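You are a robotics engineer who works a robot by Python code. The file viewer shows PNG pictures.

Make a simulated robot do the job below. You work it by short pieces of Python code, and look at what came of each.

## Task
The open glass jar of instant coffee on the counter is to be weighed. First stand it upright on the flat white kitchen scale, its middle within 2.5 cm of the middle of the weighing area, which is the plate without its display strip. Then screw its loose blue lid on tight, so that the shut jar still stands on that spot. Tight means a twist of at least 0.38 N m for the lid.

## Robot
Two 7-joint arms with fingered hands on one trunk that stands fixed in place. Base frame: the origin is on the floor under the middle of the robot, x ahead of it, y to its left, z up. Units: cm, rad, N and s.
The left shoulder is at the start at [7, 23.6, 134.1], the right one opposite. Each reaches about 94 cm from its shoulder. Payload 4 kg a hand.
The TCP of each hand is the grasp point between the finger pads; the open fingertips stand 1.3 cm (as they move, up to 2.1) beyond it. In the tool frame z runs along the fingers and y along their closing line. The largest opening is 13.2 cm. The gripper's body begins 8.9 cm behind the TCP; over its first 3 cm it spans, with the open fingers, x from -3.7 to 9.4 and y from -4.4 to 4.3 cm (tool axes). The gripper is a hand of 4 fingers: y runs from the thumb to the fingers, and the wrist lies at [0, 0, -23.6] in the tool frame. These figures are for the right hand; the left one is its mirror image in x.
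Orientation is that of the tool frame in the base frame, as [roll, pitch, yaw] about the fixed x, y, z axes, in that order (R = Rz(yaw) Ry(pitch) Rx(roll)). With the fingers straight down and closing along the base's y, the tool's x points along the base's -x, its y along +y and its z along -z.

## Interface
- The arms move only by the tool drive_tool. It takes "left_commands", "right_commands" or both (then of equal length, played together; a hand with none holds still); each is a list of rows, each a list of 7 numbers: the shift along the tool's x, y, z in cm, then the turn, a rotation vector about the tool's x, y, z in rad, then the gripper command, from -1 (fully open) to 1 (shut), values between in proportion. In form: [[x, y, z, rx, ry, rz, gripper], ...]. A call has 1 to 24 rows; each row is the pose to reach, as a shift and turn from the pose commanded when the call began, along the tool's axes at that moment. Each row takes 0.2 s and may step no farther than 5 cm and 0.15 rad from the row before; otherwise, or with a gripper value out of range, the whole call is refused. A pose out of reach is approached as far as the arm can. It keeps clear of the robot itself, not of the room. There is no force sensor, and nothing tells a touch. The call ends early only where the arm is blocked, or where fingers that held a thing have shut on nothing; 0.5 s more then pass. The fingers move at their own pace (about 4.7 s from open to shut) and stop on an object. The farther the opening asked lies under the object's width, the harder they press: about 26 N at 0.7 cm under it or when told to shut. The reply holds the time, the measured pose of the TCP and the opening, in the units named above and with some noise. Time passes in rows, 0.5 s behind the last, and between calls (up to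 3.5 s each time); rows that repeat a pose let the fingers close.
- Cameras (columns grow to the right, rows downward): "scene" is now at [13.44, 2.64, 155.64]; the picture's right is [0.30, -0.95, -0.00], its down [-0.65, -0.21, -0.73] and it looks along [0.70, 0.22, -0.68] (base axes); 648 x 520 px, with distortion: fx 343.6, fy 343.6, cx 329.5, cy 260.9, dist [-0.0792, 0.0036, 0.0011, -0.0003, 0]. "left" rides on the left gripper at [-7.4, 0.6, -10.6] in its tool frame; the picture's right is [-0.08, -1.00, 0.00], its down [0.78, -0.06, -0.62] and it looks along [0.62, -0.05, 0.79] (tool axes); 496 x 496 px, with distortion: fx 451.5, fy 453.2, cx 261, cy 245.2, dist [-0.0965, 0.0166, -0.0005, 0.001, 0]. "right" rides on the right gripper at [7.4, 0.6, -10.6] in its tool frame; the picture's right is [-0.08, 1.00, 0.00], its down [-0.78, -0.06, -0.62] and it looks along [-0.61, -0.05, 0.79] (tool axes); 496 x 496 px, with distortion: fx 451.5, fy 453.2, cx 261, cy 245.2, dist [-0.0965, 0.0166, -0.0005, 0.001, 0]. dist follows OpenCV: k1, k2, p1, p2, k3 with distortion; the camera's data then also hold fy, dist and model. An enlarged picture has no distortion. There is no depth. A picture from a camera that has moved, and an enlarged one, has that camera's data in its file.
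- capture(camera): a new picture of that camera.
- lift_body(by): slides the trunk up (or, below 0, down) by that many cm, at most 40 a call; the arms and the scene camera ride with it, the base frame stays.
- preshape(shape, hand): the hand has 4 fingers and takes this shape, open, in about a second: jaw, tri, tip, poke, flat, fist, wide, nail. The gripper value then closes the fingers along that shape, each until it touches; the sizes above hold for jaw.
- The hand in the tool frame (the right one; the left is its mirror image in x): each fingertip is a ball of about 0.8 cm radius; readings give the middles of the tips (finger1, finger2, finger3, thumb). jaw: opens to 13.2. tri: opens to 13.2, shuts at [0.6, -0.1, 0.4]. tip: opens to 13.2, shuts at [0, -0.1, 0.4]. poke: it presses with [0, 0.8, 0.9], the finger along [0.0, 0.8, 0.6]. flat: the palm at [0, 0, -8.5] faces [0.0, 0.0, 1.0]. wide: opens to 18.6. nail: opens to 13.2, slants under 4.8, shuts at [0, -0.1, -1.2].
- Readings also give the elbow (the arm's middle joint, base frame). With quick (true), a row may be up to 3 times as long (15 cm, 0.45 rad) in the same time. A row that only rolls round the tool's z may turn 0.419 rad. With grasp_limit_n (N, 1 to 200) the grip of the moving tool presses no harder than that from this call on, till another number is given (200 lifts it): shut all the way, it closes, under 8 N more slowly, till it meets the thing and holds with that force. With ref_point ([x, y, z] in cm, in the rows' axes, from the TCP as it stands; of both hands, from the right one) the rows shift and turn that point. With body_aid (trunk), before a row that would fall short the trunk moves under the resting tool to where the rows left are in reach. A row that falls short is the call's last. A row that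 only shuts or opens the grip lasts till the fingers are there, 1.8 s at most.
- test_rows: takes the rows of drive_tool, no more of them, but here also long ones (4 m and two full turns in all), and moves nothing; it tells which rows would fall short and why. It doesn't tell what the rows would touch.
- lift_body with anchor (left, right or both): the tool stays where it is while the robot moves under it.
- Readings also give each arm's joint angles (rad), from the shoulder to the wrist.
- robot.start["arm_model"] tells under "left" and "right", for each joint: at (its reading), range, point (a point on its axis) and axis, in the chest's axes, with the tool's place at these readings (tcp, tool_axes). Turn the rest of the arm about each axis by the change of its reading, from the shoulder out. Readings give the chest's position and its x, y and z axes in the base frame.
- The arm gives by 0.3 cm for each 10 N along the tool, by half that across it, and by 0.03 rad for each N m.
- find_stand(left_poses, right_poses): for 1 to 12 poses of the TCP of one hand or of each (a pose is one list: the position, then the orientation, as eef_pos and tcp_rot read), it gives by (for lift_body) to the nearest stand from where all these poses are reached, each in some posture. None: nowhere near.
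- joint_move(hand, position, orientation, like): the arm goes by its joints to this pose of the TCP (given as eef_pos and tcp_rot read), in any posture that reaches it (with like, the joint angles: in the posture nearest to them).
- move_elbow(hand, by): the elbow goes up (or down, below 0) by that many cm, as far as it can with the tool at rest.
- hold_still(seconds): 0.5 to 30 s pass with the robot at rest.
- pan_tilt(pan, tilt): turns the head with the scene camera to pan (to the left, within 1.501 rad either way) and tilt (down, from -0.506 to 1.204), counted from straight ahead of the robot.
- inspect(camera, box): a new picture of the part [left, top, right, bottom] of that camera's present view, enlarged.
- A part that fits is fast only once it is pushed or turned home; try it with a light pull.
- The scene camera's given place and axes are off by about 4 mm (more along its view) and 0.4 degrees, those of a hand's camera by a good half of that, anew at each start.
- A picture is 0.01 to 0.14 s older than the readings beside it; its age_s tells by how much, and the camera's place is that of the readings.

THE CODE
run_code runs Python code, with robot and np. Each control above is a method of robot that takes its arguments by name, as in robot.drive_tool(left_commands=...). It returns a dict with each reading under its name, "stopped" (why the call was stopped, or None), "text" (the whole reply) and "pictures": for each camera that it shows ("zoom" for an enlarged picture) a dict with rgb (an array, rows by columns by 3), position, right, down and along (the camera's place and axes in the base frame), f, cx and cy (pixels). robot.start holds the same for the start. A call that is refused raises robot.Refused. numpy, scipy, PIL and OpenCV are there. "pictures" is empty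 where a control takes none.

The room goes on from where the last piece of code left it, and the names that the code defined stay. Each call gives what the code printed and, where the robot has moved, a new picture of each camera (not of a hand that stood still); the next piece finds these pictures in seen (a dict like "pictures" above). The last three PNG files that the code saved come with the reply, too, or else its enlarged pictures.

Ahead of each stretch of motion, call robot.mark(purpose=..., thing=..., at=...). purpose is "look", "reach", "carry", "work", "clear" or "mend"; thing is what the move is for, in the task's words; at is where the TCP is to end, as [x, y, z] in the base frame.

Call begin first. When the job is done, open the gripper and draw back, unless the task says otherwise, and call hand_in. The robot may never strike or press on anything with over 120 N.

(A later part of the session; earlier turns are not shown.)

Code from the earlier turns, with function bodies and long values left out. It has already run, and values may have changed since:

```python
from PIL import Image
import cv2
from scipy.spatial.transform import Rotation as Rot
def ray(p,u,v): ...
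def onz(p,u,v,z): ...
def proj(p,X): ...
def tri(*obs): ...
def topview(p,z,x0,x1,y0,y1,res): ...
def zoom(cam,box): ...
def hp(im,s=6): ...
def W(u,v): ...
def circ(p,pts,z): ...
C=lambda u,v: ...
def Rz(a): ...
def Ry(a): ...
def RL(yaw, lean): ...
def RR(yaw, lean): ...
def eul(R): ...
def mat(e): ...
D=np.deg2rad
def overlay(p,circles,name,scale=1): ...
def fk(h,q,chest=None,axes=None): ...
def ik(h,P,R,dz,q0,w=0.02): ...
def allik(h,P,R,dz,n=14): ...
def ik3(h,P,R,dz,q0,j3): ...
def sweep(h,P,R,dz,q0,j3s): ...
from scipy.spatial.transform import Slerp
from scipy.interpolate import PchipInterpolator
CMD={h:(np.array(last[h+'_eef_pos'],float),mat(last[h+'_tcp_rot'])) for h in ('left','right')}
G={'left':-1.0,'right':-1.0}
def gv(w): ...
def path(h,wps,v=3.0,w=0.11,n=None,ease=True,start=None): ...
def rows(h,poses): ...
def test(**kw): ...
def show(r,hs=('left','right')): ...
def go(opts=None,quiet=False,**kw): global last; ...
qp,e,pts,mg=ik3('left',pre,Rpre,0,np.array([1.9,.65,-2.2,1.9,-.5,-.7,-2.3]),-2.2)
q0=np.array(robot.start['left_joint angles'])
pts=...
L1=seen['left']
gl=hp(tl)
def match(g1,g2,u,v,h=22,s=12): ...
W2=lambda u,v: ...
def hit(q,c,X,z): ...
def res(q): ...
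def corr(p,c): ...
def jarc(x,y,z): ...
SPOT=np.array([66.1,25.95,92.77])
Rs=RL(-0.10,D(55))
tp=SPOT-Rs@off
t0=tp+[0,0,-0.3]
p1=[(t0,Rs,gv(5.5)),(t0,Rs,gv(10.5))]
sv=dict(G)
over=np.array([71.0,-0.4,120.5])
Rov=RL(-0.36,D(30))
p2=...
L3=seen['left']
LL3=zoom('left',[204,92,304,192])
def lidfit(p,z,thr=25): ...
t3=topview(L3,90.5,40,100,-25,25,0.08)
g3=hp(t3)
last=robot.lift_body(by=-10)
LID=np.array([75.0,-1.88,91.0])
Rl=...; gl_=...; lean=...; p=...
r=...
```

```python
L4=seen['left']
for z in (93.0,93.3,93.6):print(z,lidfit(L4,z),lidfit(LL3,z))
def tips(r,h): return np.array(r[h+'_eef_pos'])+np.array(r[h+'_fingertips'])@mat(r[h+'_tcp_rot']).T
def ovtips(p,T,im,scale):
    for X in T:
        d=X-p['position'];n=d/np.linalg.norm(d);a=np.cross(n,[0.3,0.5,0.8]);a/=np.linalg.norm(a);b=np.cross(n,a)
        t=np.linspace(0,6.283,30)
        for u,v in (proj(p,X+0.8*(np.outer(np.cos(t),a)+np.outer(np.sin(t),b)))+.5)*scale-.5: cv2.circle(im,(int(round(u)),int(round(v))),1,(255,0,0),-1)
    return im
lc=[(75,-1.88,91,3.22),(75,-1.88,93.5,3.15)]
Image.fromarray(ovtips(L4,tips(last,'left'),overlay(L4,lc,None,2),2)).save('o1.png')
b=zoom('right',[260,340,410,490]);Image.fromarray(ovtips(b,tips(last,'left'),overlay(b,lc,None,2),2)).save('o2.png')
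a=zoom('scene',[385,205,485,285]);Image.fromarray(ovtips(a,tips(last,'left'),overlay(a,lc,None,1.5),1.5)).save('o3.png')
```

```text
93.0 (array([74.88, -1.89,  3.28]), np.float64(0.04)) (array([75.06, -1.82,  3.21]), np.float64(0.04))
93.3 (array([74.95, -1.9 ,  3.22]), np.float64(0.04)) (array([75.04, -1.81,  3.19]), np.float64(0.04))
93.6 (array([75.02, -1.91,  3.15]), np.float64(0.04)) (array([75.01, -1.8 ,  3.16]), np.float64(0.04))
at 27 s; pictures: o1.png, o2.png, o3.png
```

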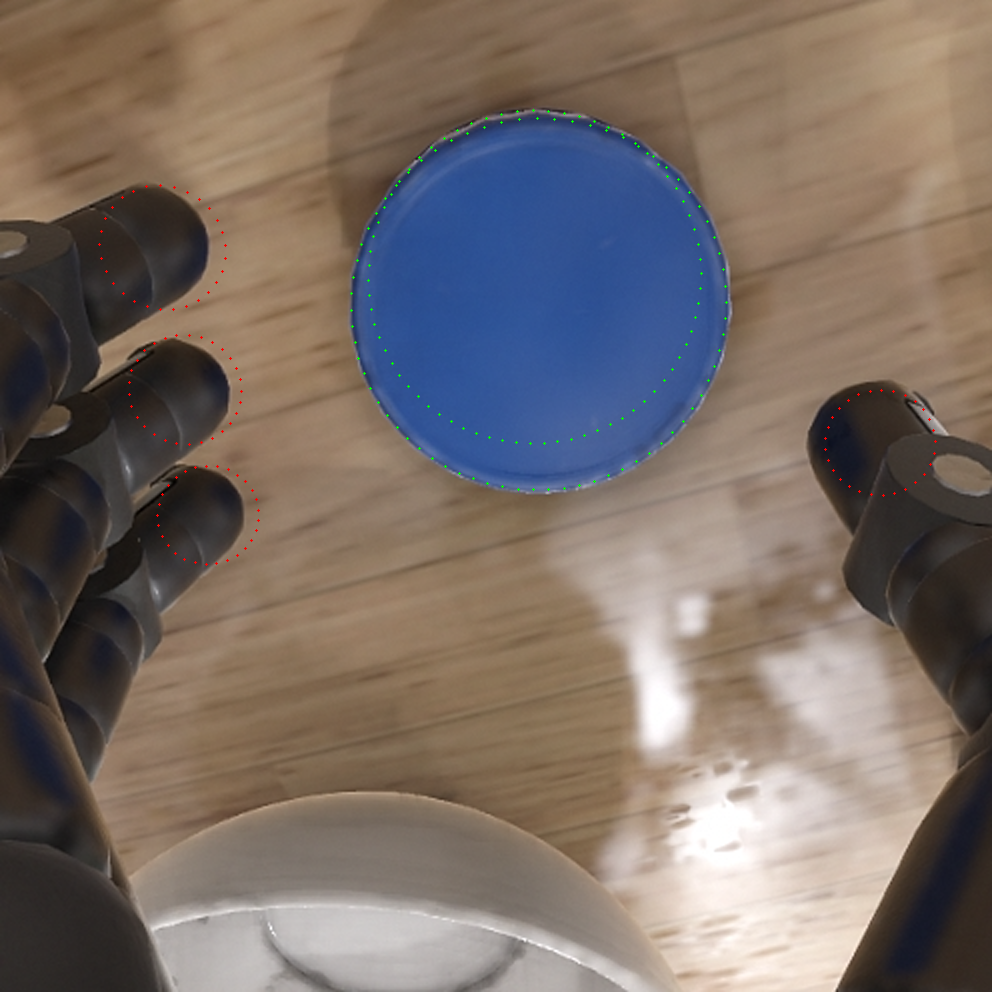

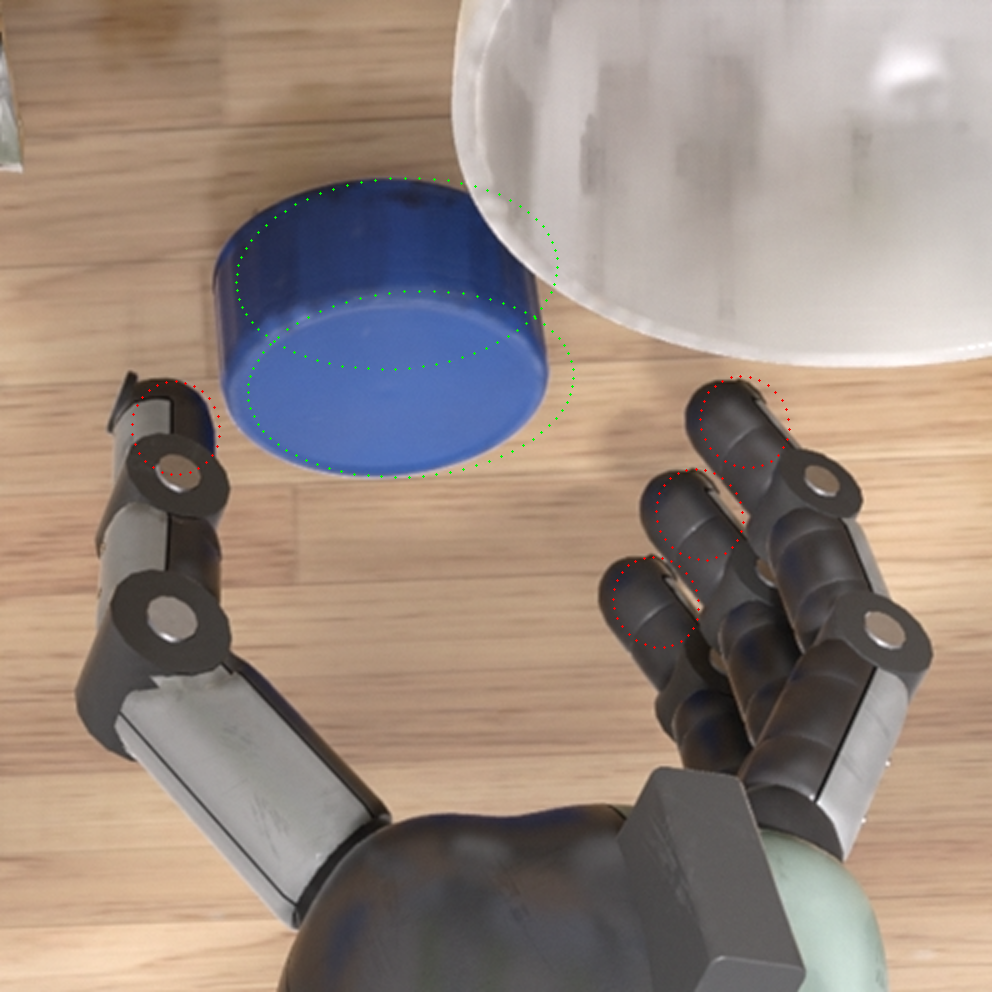

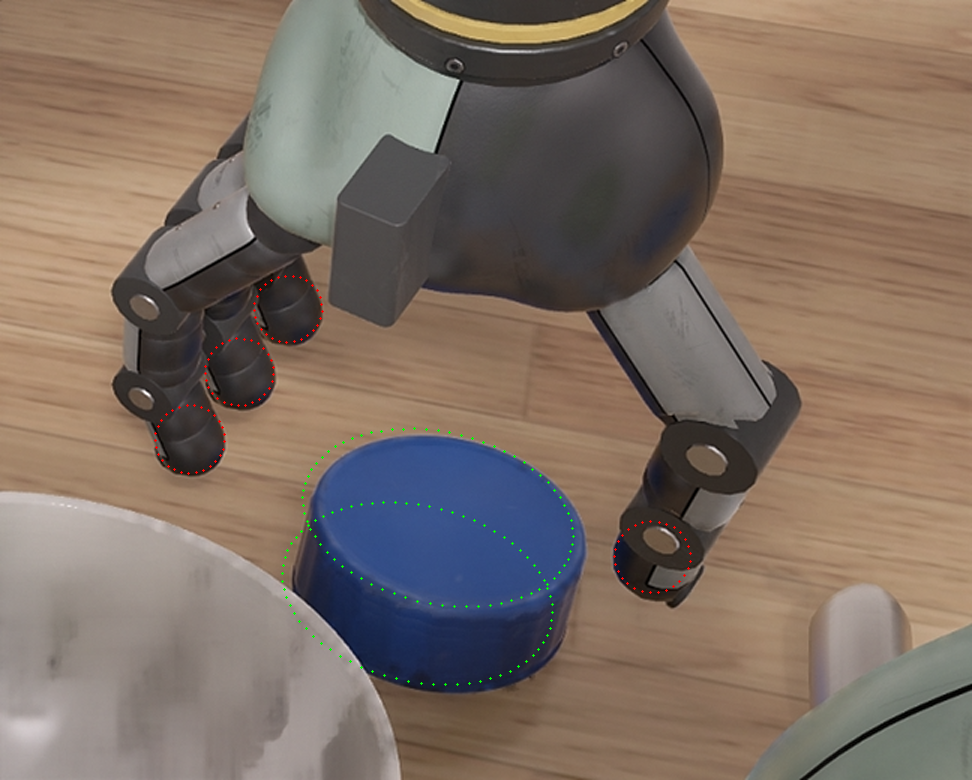

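```python
def cL(p):
    p=dict(p);p['position']=p['position']+0.22*p['right'];return p
LID=np.array([74.92,-2.1,90.92])
gl_=LID+[0,0,1.58]-0.47*Rl[:,2]+0.1*Rl[:,1]
p=path('left',[(gl_,Rl,gv(8.2))],n=4)+[(gl_,Rl,gv(4.0))]
r=go(left=p,opts=dict(grasp_limit_n=20));print(r['left_fingertips'])
def lidc(P): return [(P[0],P[1],P[2],3.22),(P[0],P[1],P[2]+2.5,3.15)]
L5=cL(robot.capture(camera='left')['pictures']['left'])
Image.fromarray(ovtips(L5,tips(last,'left'),overlay(L5,lidc(LID),None,2),2)).save('o1.png')
b=zoom('right',[260,340,390,470]);Image.fromarray(ovtips(b,tips(last,'left'),overlay(b,lidc(LID),None,1.5),1.5)).save('o2.png')
a=zoom('scene',[395,225,475,285]);Image.fromarray(ovtips(a,tips(last,'left'),overlay(a,lidc(LID),None,1.5),1.5)).save('o3.png')
```

```text
t 29.2 stopped None chest [0.43, -0.19, 124.1]
left [74.87 -1.87 92.99] dP [0.02 0.1  0.03] dR [ 0.0065 -0.001   0.001 ] w 5.48 q [1.698, -0.26, -2.328, 0.501, -0.99, 0.607, -2.499] elb [40.05, 12.11, 126.14]
[[-2.34, 3.18, 0.51], [-0.07, 3.95, 0.51], [2.25, 3.34, 0.5], [-0.06, -3.65, 0.32]]
at 29 s; pictures: scene, left, o1.png, o2.png, o3.png
```

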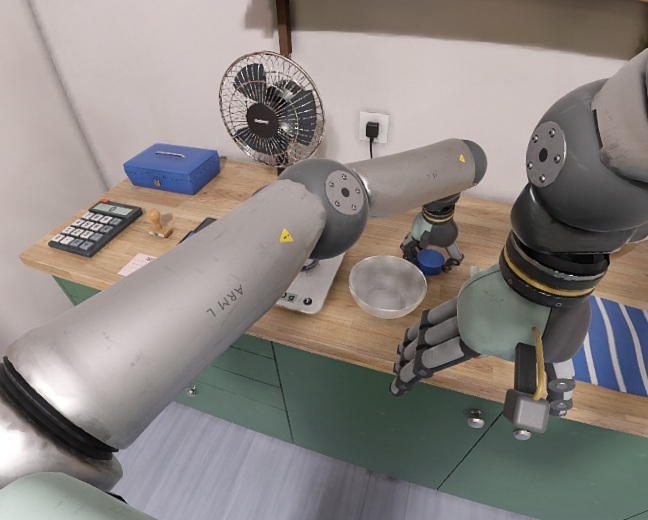

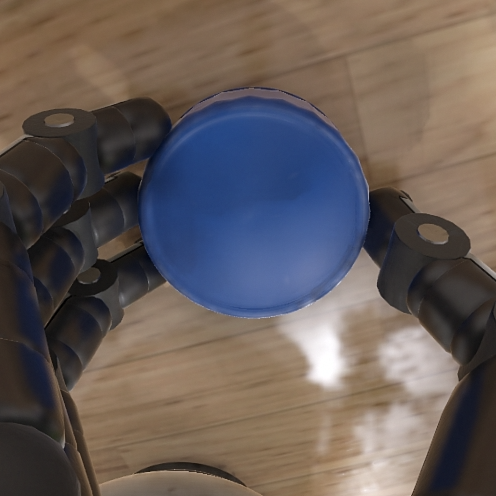

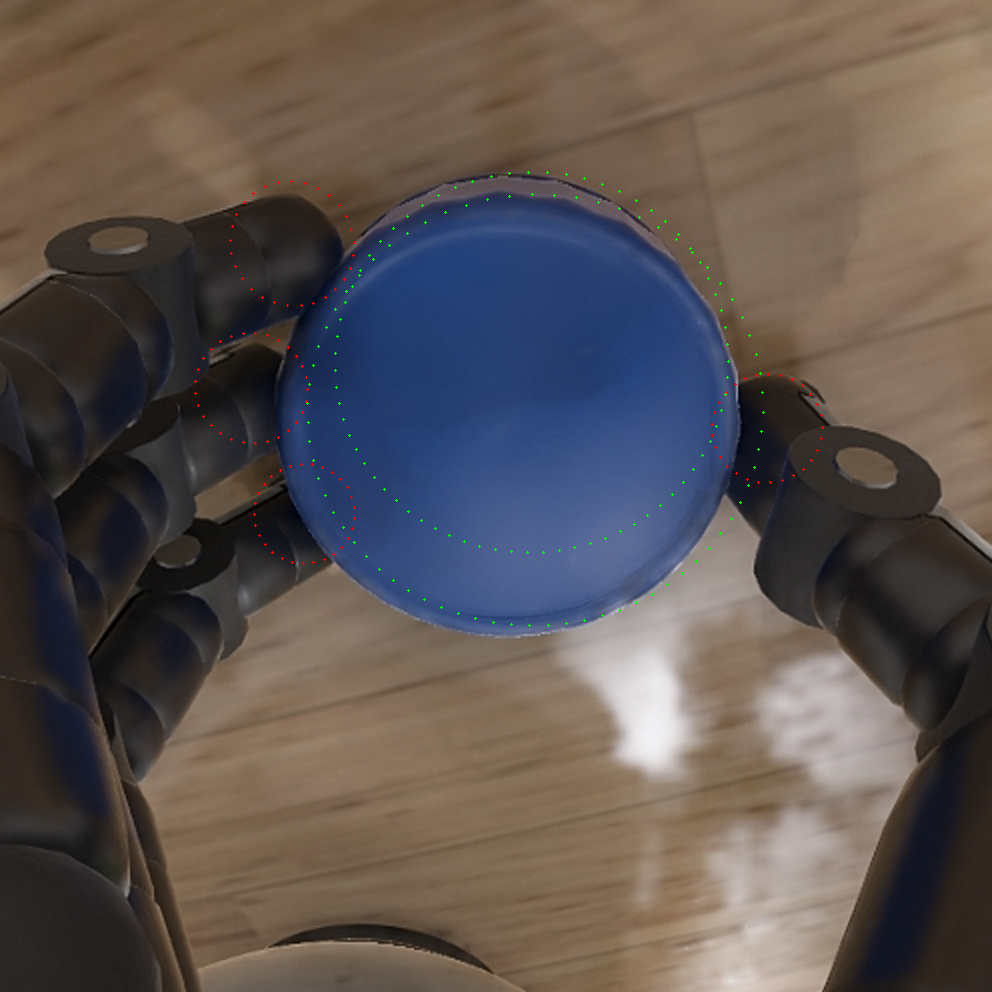

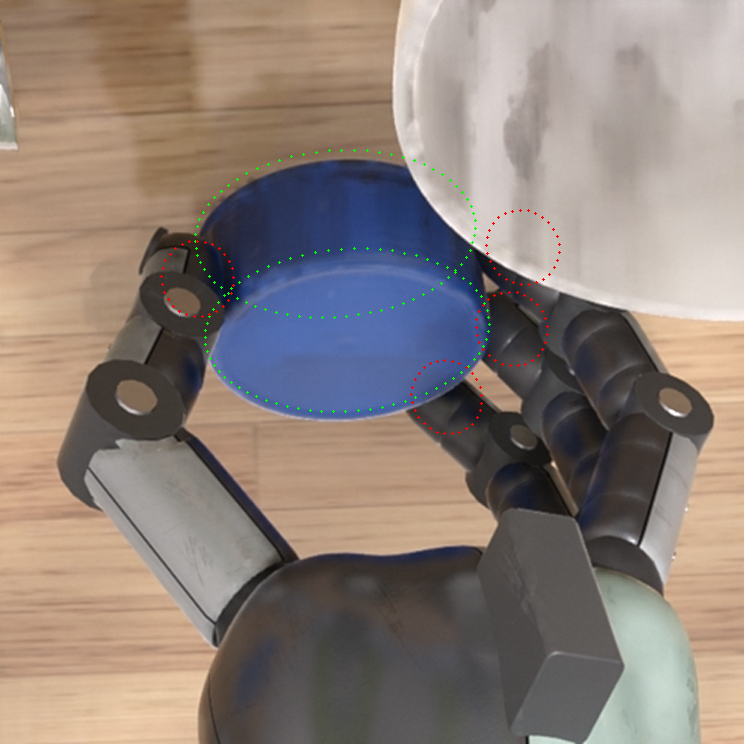

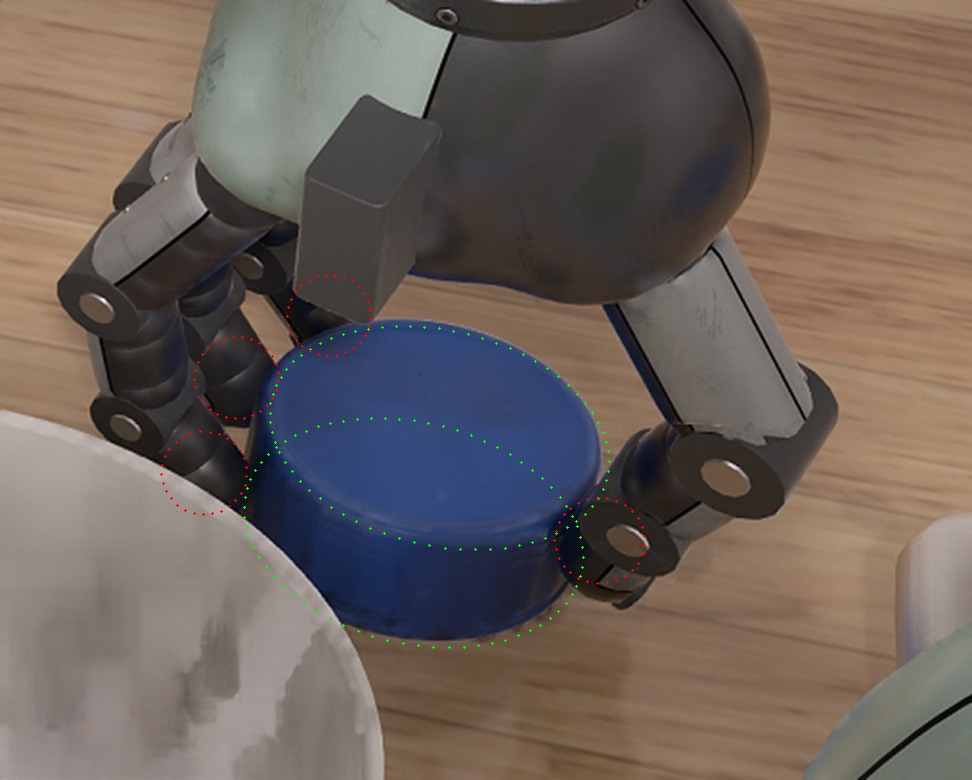

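```python
LOFF=Rl.T@(np.array([74.98,-1.75,91.0])-np.array(last['left_eef_pos']));print(LOFF)
def lidpose(P,yaw,lean=14):
    R=RL(yaw,D(lean));return np.array(P,float)-R@LOFF,R,gv(4.0)
p=path('left',[lidpose([74.3,-1.5,97],-0.36),lidpose([71,4,107],-0.05),lidpose([67.5,15,112.8],0.6),lidpose([66.1,26,113.0],1.2)],v=2.8)
r=test(left=p+[lidpose([66.1,26,107.5],1.2),lidpose([66.1,26,107.5],0.4),lidpose([66.1,26,107.5],-0.4)]);print(len(p))
if r['text'].startswith('every'):
    robot.mark(purpose='carry',thing='loose blue lid',at=[66.1,26,110])
    r=go(left=p);print(r['left_fingertips'])
Rh=RR(D(18),D(85));preR=np.array([52.5,21.3,106.5])
qh,e,pts,mg=ik3('right',preR,Rh,-10,np.array([0.9,-.2,-1.6,1.5,.8,-.9,2.3]),-1.6);print(qh.round(2),e,mg,pts[3])
q0=np.array(last['right_joint angles'])
for t in np.linspace(0,1,11):
    P,R,pts=fk('right',q0+(qh-q0)*t,last['chest position']);print(P.round(0),R[:,2].round(2),R[:,0].round(2),pts[3].round(0),pts[5].round(0))
```

```text
[0.42255116 0.15105778 1.94556729]
Traceback (most recent call last):
  File "code23", line 6, in <module>
    r=test(left=p+[lidpose([66.1,26,107.5],1.2),lidpose([66.1,26,107.5],0.4),lidpose([66.1,26,107.5],-0.4)]);print(len(p))
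  File "code9", line 23, in test
    r=robot.test_rows(**{h+'_commands':rows(h,p) for h,p in kw.items()});print(r['text']);return r
Refused: the rows must be a list of 1 to 24 entries
at 29 s; pictures: none, as the robot has not moved
```

```python
p=path('left',[lidpose([74.3,-1.5,97],-0.33),lidpose([71,4,107],0.1),lidpose([67.5,15,112.8],0.7),lidpose([66.1,26,113.0],1.2)],v=2.8,w=0.12)
r=test(left=p[1::2]+[p[-1],lidpose([66.1,26,107.5],1.2),lidpose([66.1,26,107.5],0.4),lidpose([66.1,26,107.5],-0.4)]);print(len(p))
if r['text'].startswith('every'):
    robot.mark(purpose='carry',thing='loose blue lid',at=[66.1,26,110])
    r=go(left=p);print(r['left_fingertips'])
Rh=RR(D(18),D(85));preR=np.array([52.5,21.3,106.5])
qh,e,pts,mg=ik3('right',preR,Rh,-10,np.array([0.9,-.2,-1.6,1.5,.8,-.9,2.3]),-1.6);print(qh.round(2),e,mg,pts[3])
q0=np.array(last['right_joint angles'])
for t in np.linspace(0,1,11):
    P,R,pts=fk('right',q0+(qh-q0)*t,last['chest position']);print(P.round(0),R[:,2].round(2),R[:,0].round(2),pts[3].round(0),pts[5].round(0))
```

```text
every row is in reach
left fingertips at the last pose, as now bent (base frame): [[69.4, 28.0, 109.4], [67.6, 29.5, 108.9], [65.3, 29.8, 108.3], [64.6, 22.5, 109.1]]
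19
t 34.2 stopped None chest [0.47, -0.04, 124.16]
left [ 66.17  25.9  114.83] dP [-0.05  0.01 -0.16] dR [ 0.004   0.0001 -0.003 ] w 5.42 q [2.293, 0.168, -2.468, 1.124, -1.375, 0.71, -1.262] elb [34.43, 27.28, 144.91]
[[-2.34, 3.18, 0.51], [0.05, 3.94, 0.62], [2.25, 3.34, 0.5], [-0.06, -3.65, 0.32]]
[ 0.73 -0.18 -1.6   1.73  1.51 -0.86  1.38] 3.724594745180116e-14 -0.04261990188713338 [ 29.24572846 -14.12274204  99.02545187]
[ 33.  -6. 115.] [ 0. -0. -1.] [-1. -0. -0.] [ 33. -36. 145.] [ 33.  -6. 138.]
[ 31.   4. 112.] [-0.11  0.27 -0.96] [-0.98 -0.21  0.05] [ 36. -34. 141.] [ 34.  -2. 134.]
[ 29.  14. 112.] [-0.24  0.53 -0.81] [-0.94 -0.34  0.05] [ 39. -32. 136.] [ 35.   2. 131.]
[ 27.  23. 115.] [-0.33  0.76 -0.56] [-0.92 -0.38  0.04] [ 41. -29. 132.] [ 35.   5. 128.]
[ 27.  29. 120.] [-0.33  0.91 -0.24] [-0.94 -0.33  0.06] [ 42. -27. 126.] [ 35.   8. 126.]
[ 29.  33. 125.] [-0.21  0.97  0.09] [-0.96 -0.22  0.15] [ 42. -25. 121.] [ 34.  10. 123.]
[ 35.  34. 129.] [0.02 0.94 0.34] [-0.94 -0.09  0.32] [ 41. -23. 116.] [ 34.  12. 121.]
[ 42.  32. 129.] [0.33 0.83 0.46] [-0.83  0.02  0.55] [ 39. -21. 111.] [ 34.  13. 118.]
[ 48.  29. 125.] [0.63 0.66 0.41] [-0.61  0.09  0.79] [ 37. -19. 106.] [ 33.  14. 116.]
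[ 52.  25. 117.] [0.85 0.47 0.21] [-0.29  0.09  0.95] [ 33. -16. 102.] [ 32.  14. 112.]
[ 53.  21. 107.] [ 0.95  0.31 -0.09] [0.08 0.03 1.  ] [ 29. -14.  99.] [ 30.  14. 109.]
at 34 s; pictures: scene, left
```

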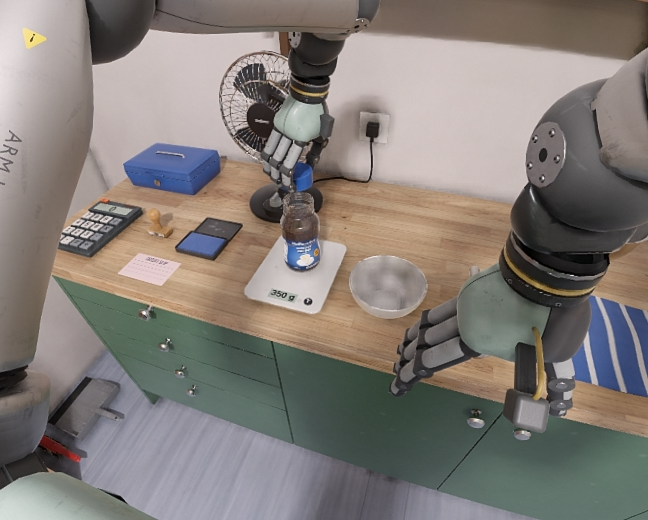

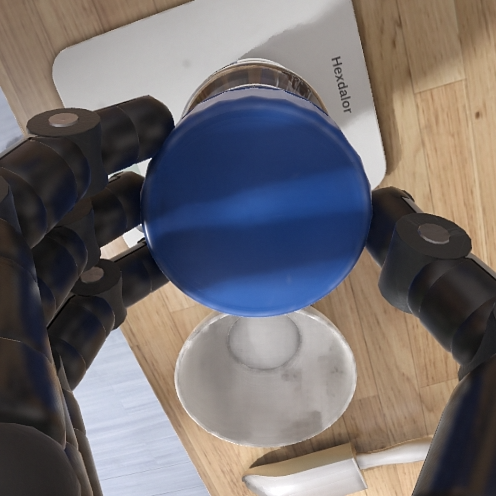

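```python
CMD['right']=(np.array(last['right_eef_pos'],float),mat(last['right_tcp_rot']))
for yaw in (18,24):
    Rh=RR(D(yaw),D(84));hp_=SPOT+[0,0,5.5]-0.45*Rh[:,2]
    preR=hp_-11*Rh[:,2]+[0,0,3]
    print(yaw,'CCW');test(right=[(np.array([38,0,112]),RR(-1.6,D(10)),-1),(np.array([45,10,108]),RR(-0.3,D(45)),-1),(preR,Rh,-1),(hp_,Rh,-1)])
    print(yaw,'slerp');p=path('right',[(preR,Rh,-1)],n=8,ease=False);test(right=p+[(hp_,Rh,-1)])
    print([(a.round(0),(a-23.6*b[:,2]).round(0)) for a,b,c in p])
    print('pre');sweep('right',preR,Rh,-10,[1.52,-.16,-1.99,1.39,.24,-1.2,-2.97],[-2.3,-2.1,-1.9,-1.7,-1.4,-1.1])
    print('hold');sweep('right',hp_,Rh,-10,[1.52,-.16,-1.99,1.39,.24,-1.2,-2.97],[-2.3,-2.1,-1.9,-1.7,-1.4,-1.1])
```

```text
18 CCW
right hand would fall short: row 2, 3 (row 2: the arm would meet the robot's body; short by 7.3 cm and 0.82 rad; another posture of the arm reaches the last pose; with body_aid the robot looks for a place from which the rows are in reach)
right fingertips at the last pose, as now bent (base frame): [[68.6, 19.1, 100.7], [68.4, 19.0, 98.4], [68.2, 18.9, 96.1], [63.7, 33.1, 98.4]]
18 slerp
every row is in reach
right fingertips at the last pose, as now bent (base frame): [[68.6, 19.1, 100.7], [68.4, 19.0, 98.4], [68.2, 18.9, 96.1], [63.7, 33.1, 98.4]]
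[(array([ 36.,  -3., 113.]), array([ 36.,  -8., 136.])), (array([ 39.,   1., 111.]), array([ 37., -10., 132.])), (array([ 41.,   5., 110.]), array([ 37., -10., 128.])), (array([ 44.,   8., 108.]), array([ 36.,  -9., 123.])), (array([ 47.,  12., 107.]), array([ 35.,  -6., 117.])), (array([ 50.,  15., 105.]), array([ 34.,  -1., 112.])), (array([ 52.,  19., 104.]), array([ 33.,   7., 108.])), (array([ 55.,  22., 102.]), array([ 33.,  15., 105.]))]
pre
    [ 1.46 -0.27 -2.3   1.59  1.34 -1.54 -3.79] err 0.08 elb [ 39. -12. 118.] margin -0.79
    [ 1.55 -0.16 -2.1   1.74  0.13 -1.56 -2.75] err 0.0 elb [ 41. -15. 122.] margin 0.25
    [ 1.51 -0.22 -1.9   1.67 -0.94 -1.55 -1.89] err 0.0 elb [ 40. -13. 121.] margin 0.18
    [ 1.24 -0.38 -1.7   1.36 -2.14 -1.81 -0.96] err 0.0 elb [ 36.  -8. 114.] margin -0.68
    [ 1.   -0.33 -1.4   1.35 -2.17 -2.1  -1.28] err 0.0 elb [ 34.  -9. 107.] margin -0.7
    [ 0.75 -0.38 -1.1   1.3  -2.31 -2.4  -1.5 ] err 0.0 elb [ 29.  -8. 102.] margin -0.84
hold
    [ 1.66 -0.45 -2.3   1.24 -0.57 -1.15 -1.84] err 0.0 elb [ 37.  -6. 125.] margin -0.05
    [ 1.38 -0.22 -2.1   1.27  0.33 -1.21 -2.98] err 0.0 elb [ 39. -13. 116.] margin 0.02
    [ 1.14 -0.18 -1.9   1.2   0.73 -1.05 -3.6 ] err 0.0 elb [ 37. -14. 109.] margin -0.6
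    [ 0.96 -0.19 -1.7   1.18  0.85 -0.89 -3.92] err 0.0 elb [ 34. -14. 105.] margin -0.92
    [ 0.73 -0.24 -1.4   1.17  0.86 -0.66 -4.28] err 0.0 elb [ 29. -12. 100.] margin -1.27
    [ 0.52 -0.34 -1.1   1.19  0.78 -0.44 -4.59] err 0.0 elb [24. -9. 97.] margin -1.59
24 CCW
right hand would fall short: row 2, 3 (row 2: the arm would meet the robot's body; short by 7.3 cm and 0.82 rad; another posture of the arm reaches the last pose; with body_aid the robot looks for a place from which the rows are in reach)
right fingertips at the last pose, as now bent (base frame): [[69.3, 19.4, 100.7], [69.1, 19.3, 98.4], [68.9, 19.2, 96.1], [63.0, 32.8, 98.4]]
24 slerp
every row is in reach
right fingertips at the last pose, as now bent (base frame): [[69.3, 19.4, 100.7], [69.1, 19.3, 98.4], [68.9, 19.2, 96.1], [63.0, 32.8, 98.4]]
[(array([ 36.,  -3., 113.]), array([ 36.,  -8., 136.])), (array([ 39.,   1., 111.]), array([ 38., -10., 132.])), (array([ 42.,   4., 110.]), array([ 39., -11., 128.])), (array([ 44.,   8., 108.]), array([ 38., -10., 123.])), (array([ 47.,  11., 107.]), array([ 37.,  -7., 118.])), (array([ 50.,  14., 105.]), array([ 35.,  -3., 113.])), (array([ 53.,  18., 104.]), array([ 34.,   4., 108.])), (array([ 56.,  21., 102.]), array([ 34.,  12., 105.]))]
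pre
    [ 1.57 -0.14 -2.3   1.75  0.91 -1.43 -3.35] err 0.3 elb [ 41. -16. 122.] margin -0.35
    [ 1.7  -0.18 -2.1   1.79 -0.55 -1.44 -2.03] err 0.0 elb [ 41. -15. 127.] margin 0.23
    [ 1.57 -0.21 -1.9   1.73 -1.18 -1.5  -1.65] err 2.07 elb [ 40. -13. 123.] margin 0.19
    [ 1.22 -0.31 -1.7   1.41 -2.38 -1.91 -0.75] err 0.0 elb [ 37. -10. 113.] margin -0.91
    [ 0.99 -0.27 -1.4   1.41 -2.37 -2.13 -1.12] err 0.0 elb [ 35. -11. 107.] margin -0.9
    [ 0.76 -0.31 -1.1   1.38 -2.47 -2.37 -1.4 ] err 0.0 elb [ 30. -10. 102.] margin -1.0
hold
    [ 1.62 -0.3  -2.3   1.34 -0.08 -1.14 -2.32] err 0.0 elb [ 40. -11. 124.] margin 0.1
    [ 1.37 -0.15 -2.1   1.31  0.44 -1.08 -3.1 ] err 0.0 elb [ 40. -16. 116.] margin -0.1
    [ 1.17 -0.11 -1.9   1.28  0.65 -0.96 -3.53] err 0.0 elb [ 38. -17. 110.] margin -0.53
    [ 0.99 -0.1  -1.7   1.27  0.72 -0.83 -3.83] err 0.0 elb [ 35. -17. 105.] margin -0.83
    [ 0.76 -0.14 -1.4   1.27  0.72 -0.64 -4.19] err 0.0 elb [ 31. -15. 100.] margin -1.19
    [ 0.54 -0.24 -1.1   1.28  0.64 -0.47 -4.51] err 0.0 elb [ 25. -13.  96.] margin -1.51
at 34 s; pictures: scene
```

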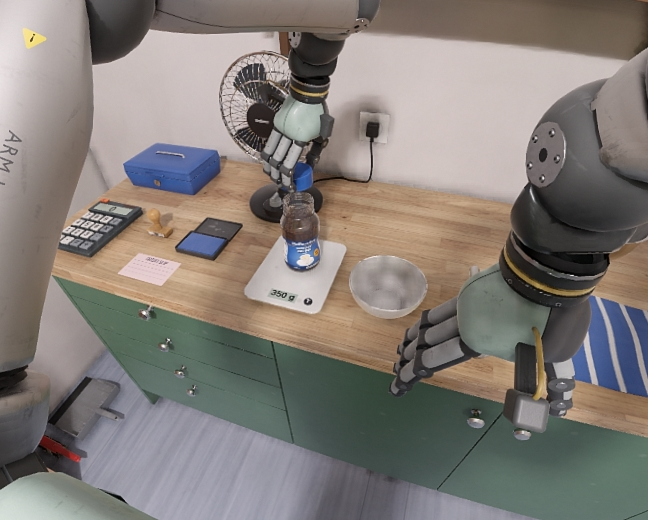

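```python
Rh=RR(D(21),D(84));hp_=SPOT+[0,0,5.5]-0.45*Rh[:,2]
preR=hp_-11*Rh[:,2]+[0,0,3.5]
P0,R0_=CMD['right'];sl=Slerp([0,1],Rot.from_matrix([R0_,Rh]))
t=np.arange(1,25)/24;t=0.65*t+0.35*(3*t*t-2*t**3)
PP=PchipInterpolator([0,0.4,0.75,1],np.array([P0,[40.5,6.5,111],[48.5,17.5,107],preR]))(t)
p=[(PP[i],sl(t[i]).as_matrix(),-1+(gv(11.3)+1)*t[i]) for i in range(24)]
def handpts(w,right=True):
    pts=[]
    for x in (-3.2,0,3.2):
        for y,z in [(w/2+1.6,1),(w/2,1.3),(w/2+2.4,-3),(w/2+1.6,-5.5),(5,-8.5)]: pts+=[(x,y,z),(x/3,-y,z)]
    for x in(-5,4):
        for y in (-4.4,0,4.4):
            for z in(-9,-13,-18,-24): pts.append((x,y,z))
    pts+=[(9.4,y,z) for y in(-1.5,2.5) for z in(-8.9,-12)]
    pts=np.array(pts,float)
    if not right: pts[:,0]*=-1
    return pts
def dcyl(X,c,r,top):
    a=np.hypot(X[:,0]-c[0],X[:,1]-c[1])-r;b=X[:,2]-top
    return np.where((a>0)&(b>0),np.hypot(a,b),np.maximum(a,b)).min().round(1)
p2=path('right',[(hp_-5*Rh[:,2]+[0,0,0.5],Rh,gv(11)),(hp_,Rh,gv(10.5))],v=1.8,start=(preR,Rh))
for P,R,g in (p+p2)[8::2]:
    X=P+handpts(11.5)@R.T
    print(P.round(0),'bowl',dcyl(X,(60.6,5.9),7.5,98),'jar',dcyl(X,SPOT,4.1,109.2),'low',X[:,2].min().round(1))
r=test(right=p);r2=test(right=p[1::2]+p2)
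if r['text'].startswith('every') and r2['text'].startswith('every') and min(dcyl(P+handpts(11.5)@R.T,(60.6,5.9),7.5,98) for P,R,g in p)>1.5:
    robot.mark(purpose='reach',thing='jar of instant coffee, to hold it while the lid is screwed on',at=hp_.tolist())
    r=go(right=p);show(r)
```

```text
[ 40.   5. 111.] bowl 16.1 jar 22.7 low 106.5
[ 42.   8. 110.] bowl 14.4 jar 20.1 low 105.1
[ 44.  12. 109.] bowl 12.7 jar 17.3 low 104.1
[ 46.  15. 108.] bowl 10.8 jar 14.6 low 103.3
[ 48.  17. 107.] bowl 8.9 jar 12.2 low 102.8
[ 50.  19. 106.] bowl 7.0 jar 10.1 low 101.9
[ 53.  21. 105.] bowl 4.9 jar 8.6 low 100.4
[ 55.  22. 103.] bowl 3.2 jar 7.6 low 99.3
[ 56.  22. 102.] bowl 2.0 jar 6.6 low 98.3
[ 58.  23. 101.] bowl 1.1 jar 4.8 low 96.7
[61. 24. 99.] bowl 1.8 jar 2.8 low 95.3
[64. 25. 99.] bowl 2.7 jar 1.7 low 94.6
[66. 26. 98.] bowl 3.7 jar 1.7 low 94.3
every row is in reach
right fingertips at the last pose, as now bent (base frame): [[58.7, 15.3, 105.3], [58.5, 15.2, 103.0], [58.3, 15.1, 100.7], [53.1, 29.1, 103.0]]
every row is in reach
right fingertips at the last pose, as now bent (base frame): [[69.0, 19.2, 100.7], [68.7, 19.1, 98.4], [68.5, 19.0, 96.1], [63.3, 33.0, 98.4]]
t 39.5 stopped None chest [0.38, 0.16, 123.89]
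right [ 55.65  22.02 103.2 ] dP [0.18 0.15 0.23] dR [-0.001   0.0008  0.0009] w 11.37 q [1.459, -0.201, -2.253, 1.669, 1.302, -1.461, 2.475] elb [39.8, -14.11, 117.99]
t 39.5 stopped None chest [0.38, 0.16, 123.89]
left [ 66.17  25.94 114.72] dP [-0.05  0.05 -0.27] dR [-0.0023 -0.0049 -0.0038] w 5.41 q [2.297, 0.173, -2.463, 1.127, -1.375, 0.71, -1.26] elb [34.48, 27.41, 144.92]
right [ 55.65  22.02 103.2 ] dP [0.18 0.15 0.23] dR [-0.001   0.0008  0.0009] w 11.37 q [1.459, -0.201, -2.253, 1.669, 1.302, -1.461, 2.475] elb [39.8, -14.11, 117.99]
at 39 s; pictures: scene, right
```

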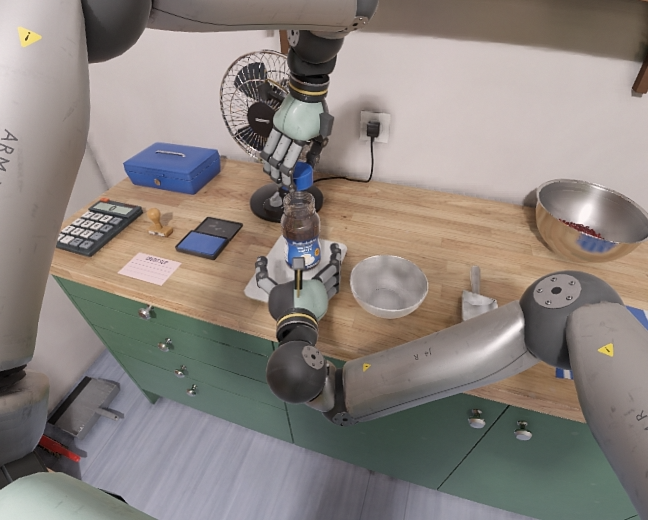

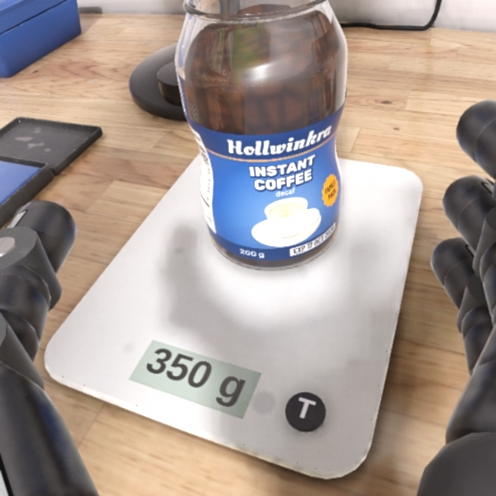

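```python
R2=seen['right']
def jarc2(x,y,z): return [(x,y,z+h,r) for h,r in [(0.6,3.9),(5.5,3.62),(10.3,4.0),(13.3,3.1),(16.4,2.95)]]
Image.fromarray(ovtips(R2,tips(last,'right'),overlay(R2,jarc2(*SPOT),None,2),2)).save('o1.png')
a=zoom('scene',[262,150,342,280]);Image.fromarray(ovtips(a,tips(last,'left'),overlay(a,jarc2(*SPOT),None,2),2)).save('o2.png')
print(onz(R2,306,411,92.75))
Image.fromarray(topview(R2,92.75,50,80,14,38,0.04)).save('tv.png')
```

```text
[55.2478687  20.65093362 92.75      ]
at 39 s; pictures: o1.png, o2.png, tv.png
```

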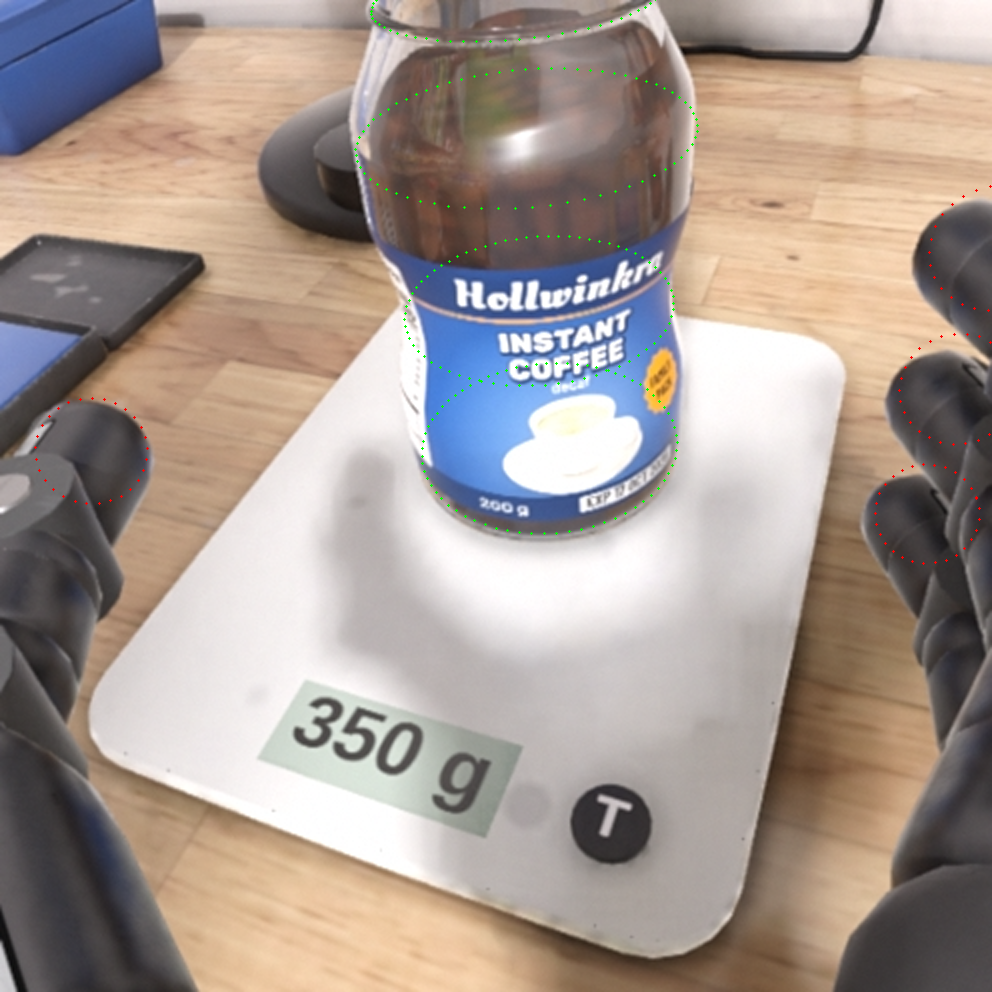

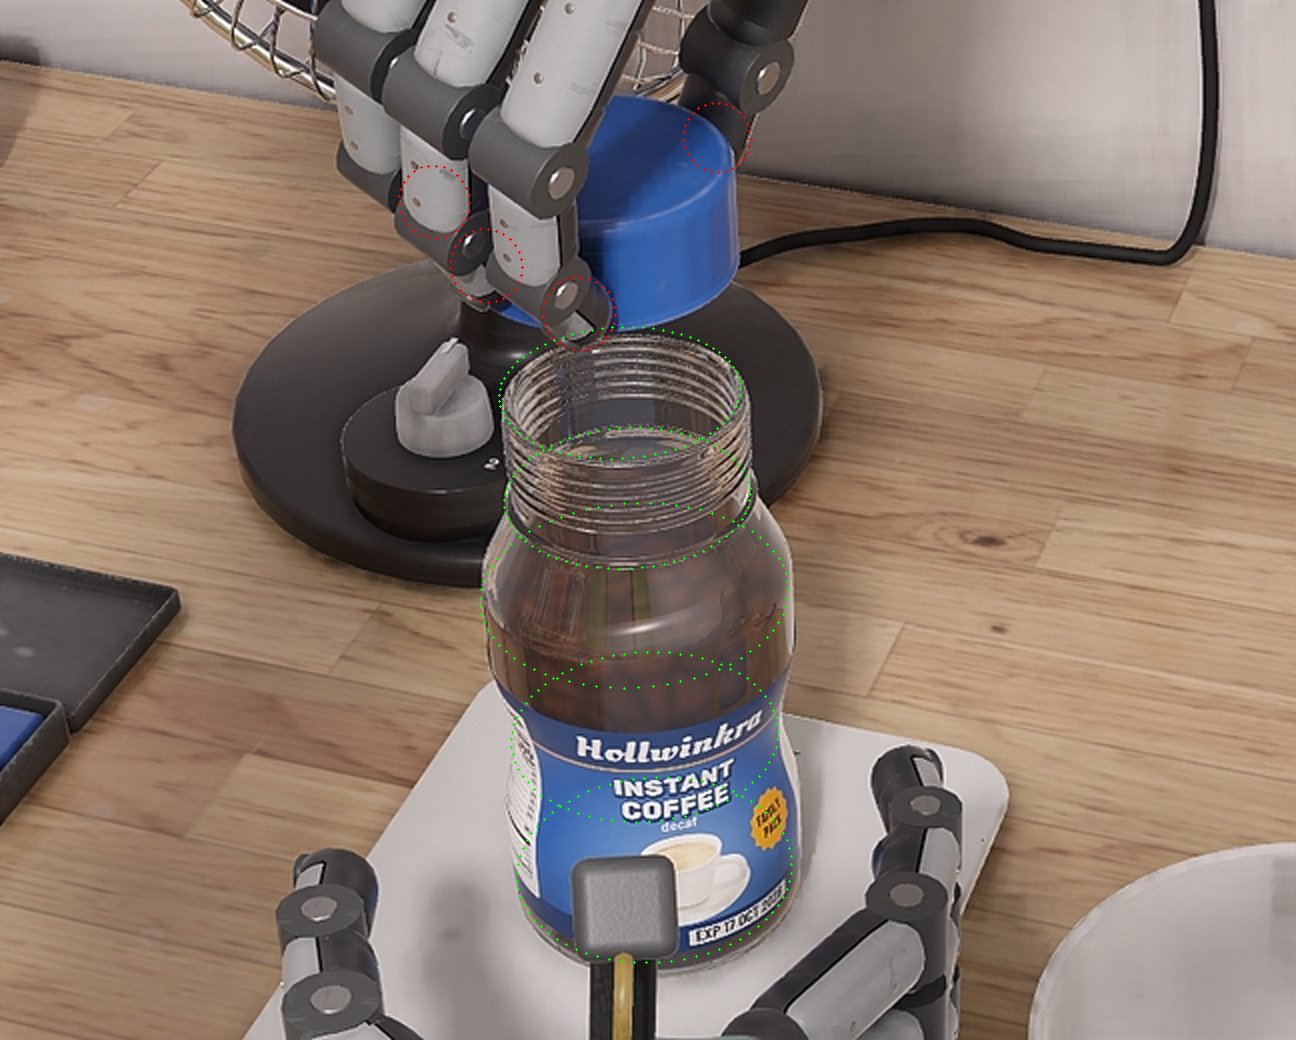

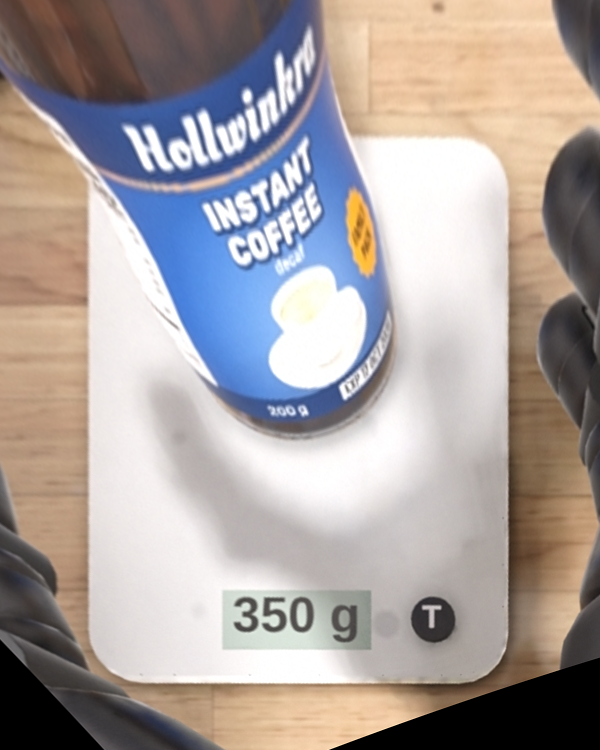

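```python
hp_=np.array([66.1,25.97,92.75+5.5])-0.40*Rh[:,2]
p2=path('right',[(hp_-5.5*Rh[:,2]+[0,0,2.0],Rh,gv(10.6)),(hp_,Rh,gv(9.6))],v=1.8)+[(hp_,Rh,gv(5.0))]
r=test(right=p2)
if r['text'].startswith('every'):
    r=go(right=p2,opts=dict(grasp_limit_n=30));show(r,['left']);print(r['right_fingertips'])
    a=zoom('scene',[262,150,342,280]);Image.fromarray(ovtips(a,tips(last,'left'),overlay(a,jarc2(*SPOT),None,2),2)).save('o2.png')
```

```text
every row is in reach
right fingertips at the last pose, as now bent (base frame): [[68.7, 20.2, 100.6], [68.4, 20.1, 98.4], [68.2, 20.0, 96.1], [63.7, 32.2, 98.4]]
t 43.5 stopped None chest [0.48, 0.04, 124.07]
right [65.87 25.6  98.41] dP [ 0.14 -0.23  0.12] dR [-0.0012  0.0028  0.0029] w 6.66 q [1.093, -0.133, -1.826, 1.262, 0.747, -0.969, 2.581] elb [36.8, -15.94, 107.79]
t 43.5 stopped None chest [0.48, 0.04, 124.07]
left [ 66.18  25.92 114.71] dP [-0.04  0.03 -0.28] dR [-0.0025 -0.0028 -0.0053] w 5.41 q [2.297, 0.175, -2.461, 1.129, -1.374, 0.709, -1.257] elb [34.59, 27.48, 145.19]
[[2.31, 3.9, 0.54], [0.02, 3.8, 0.47], [-2.29, 4.02, 0.51], [0.04, -4.62, 0.38]]
at 44 s; pictures: scene, right, o2.png
```

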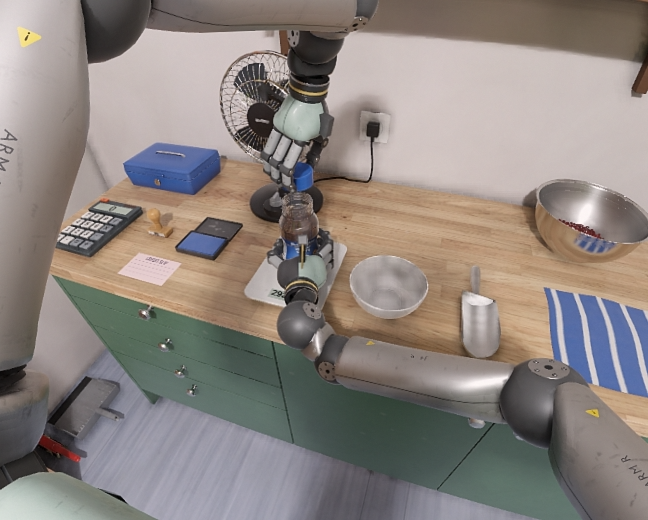

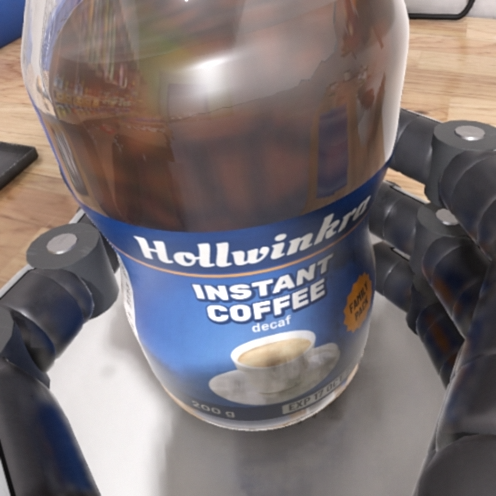

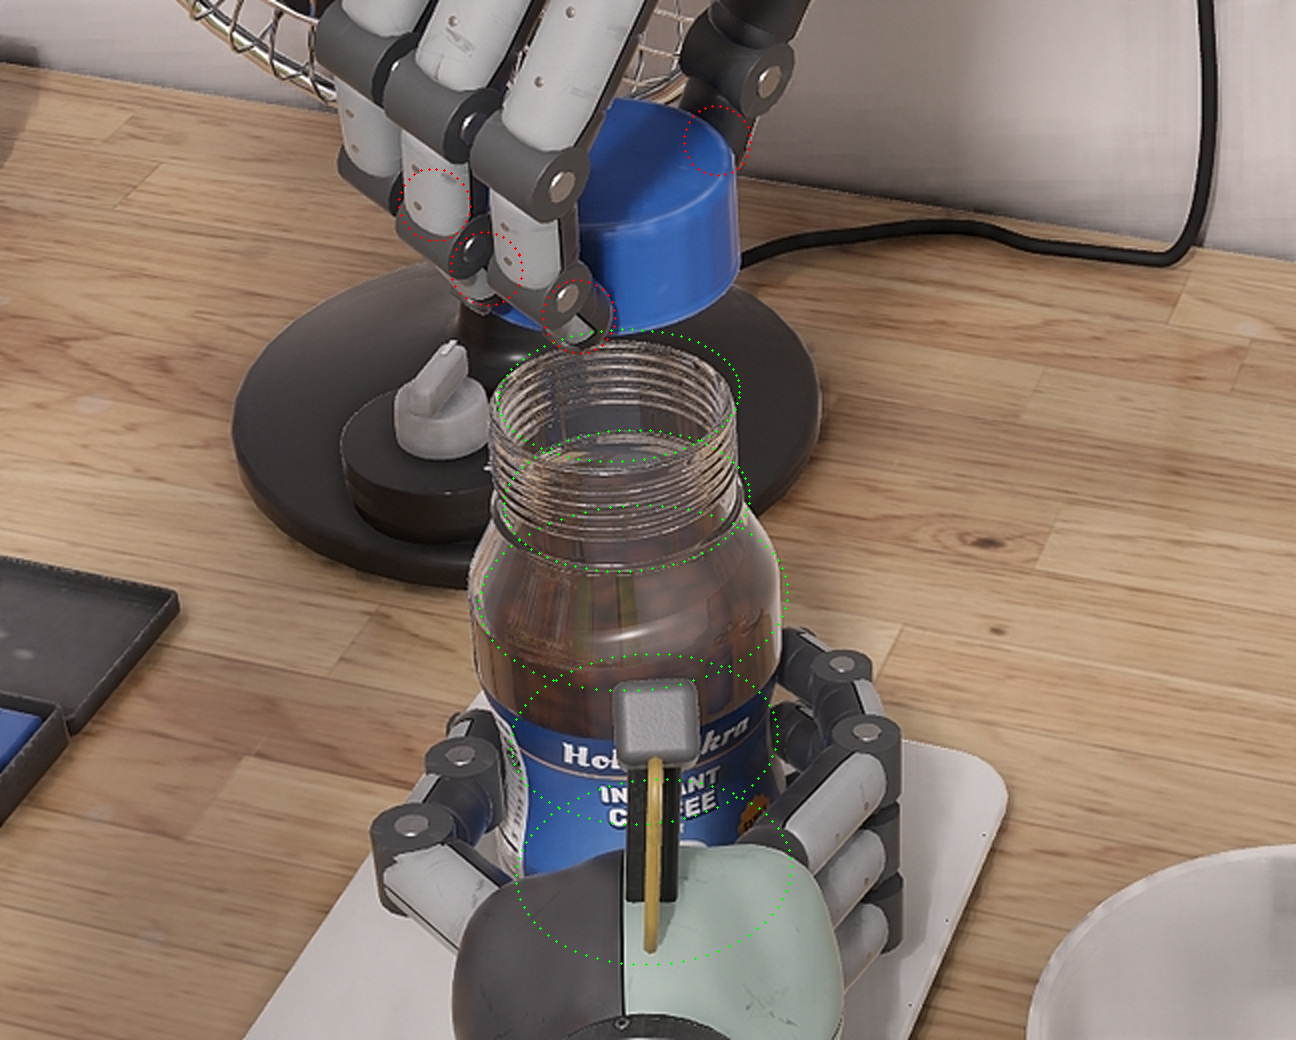

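```python
SA=zoom('scene',[268,158,332,216]);LA=zoom('left',[110,40,410,340])
def grid(p,name,s=2):
    im=cv2.resize(np.ascontiguousarray(p['rgb']),None,fx=s,fy=s,interpolation=cv2.INTER_CUBIC);Image.fromarray(im).save(name)
grid(SA,'o1.png');grid(LA,'o2.png')
```

```text
at 44 s; pictures: o1.png, o2.png
```

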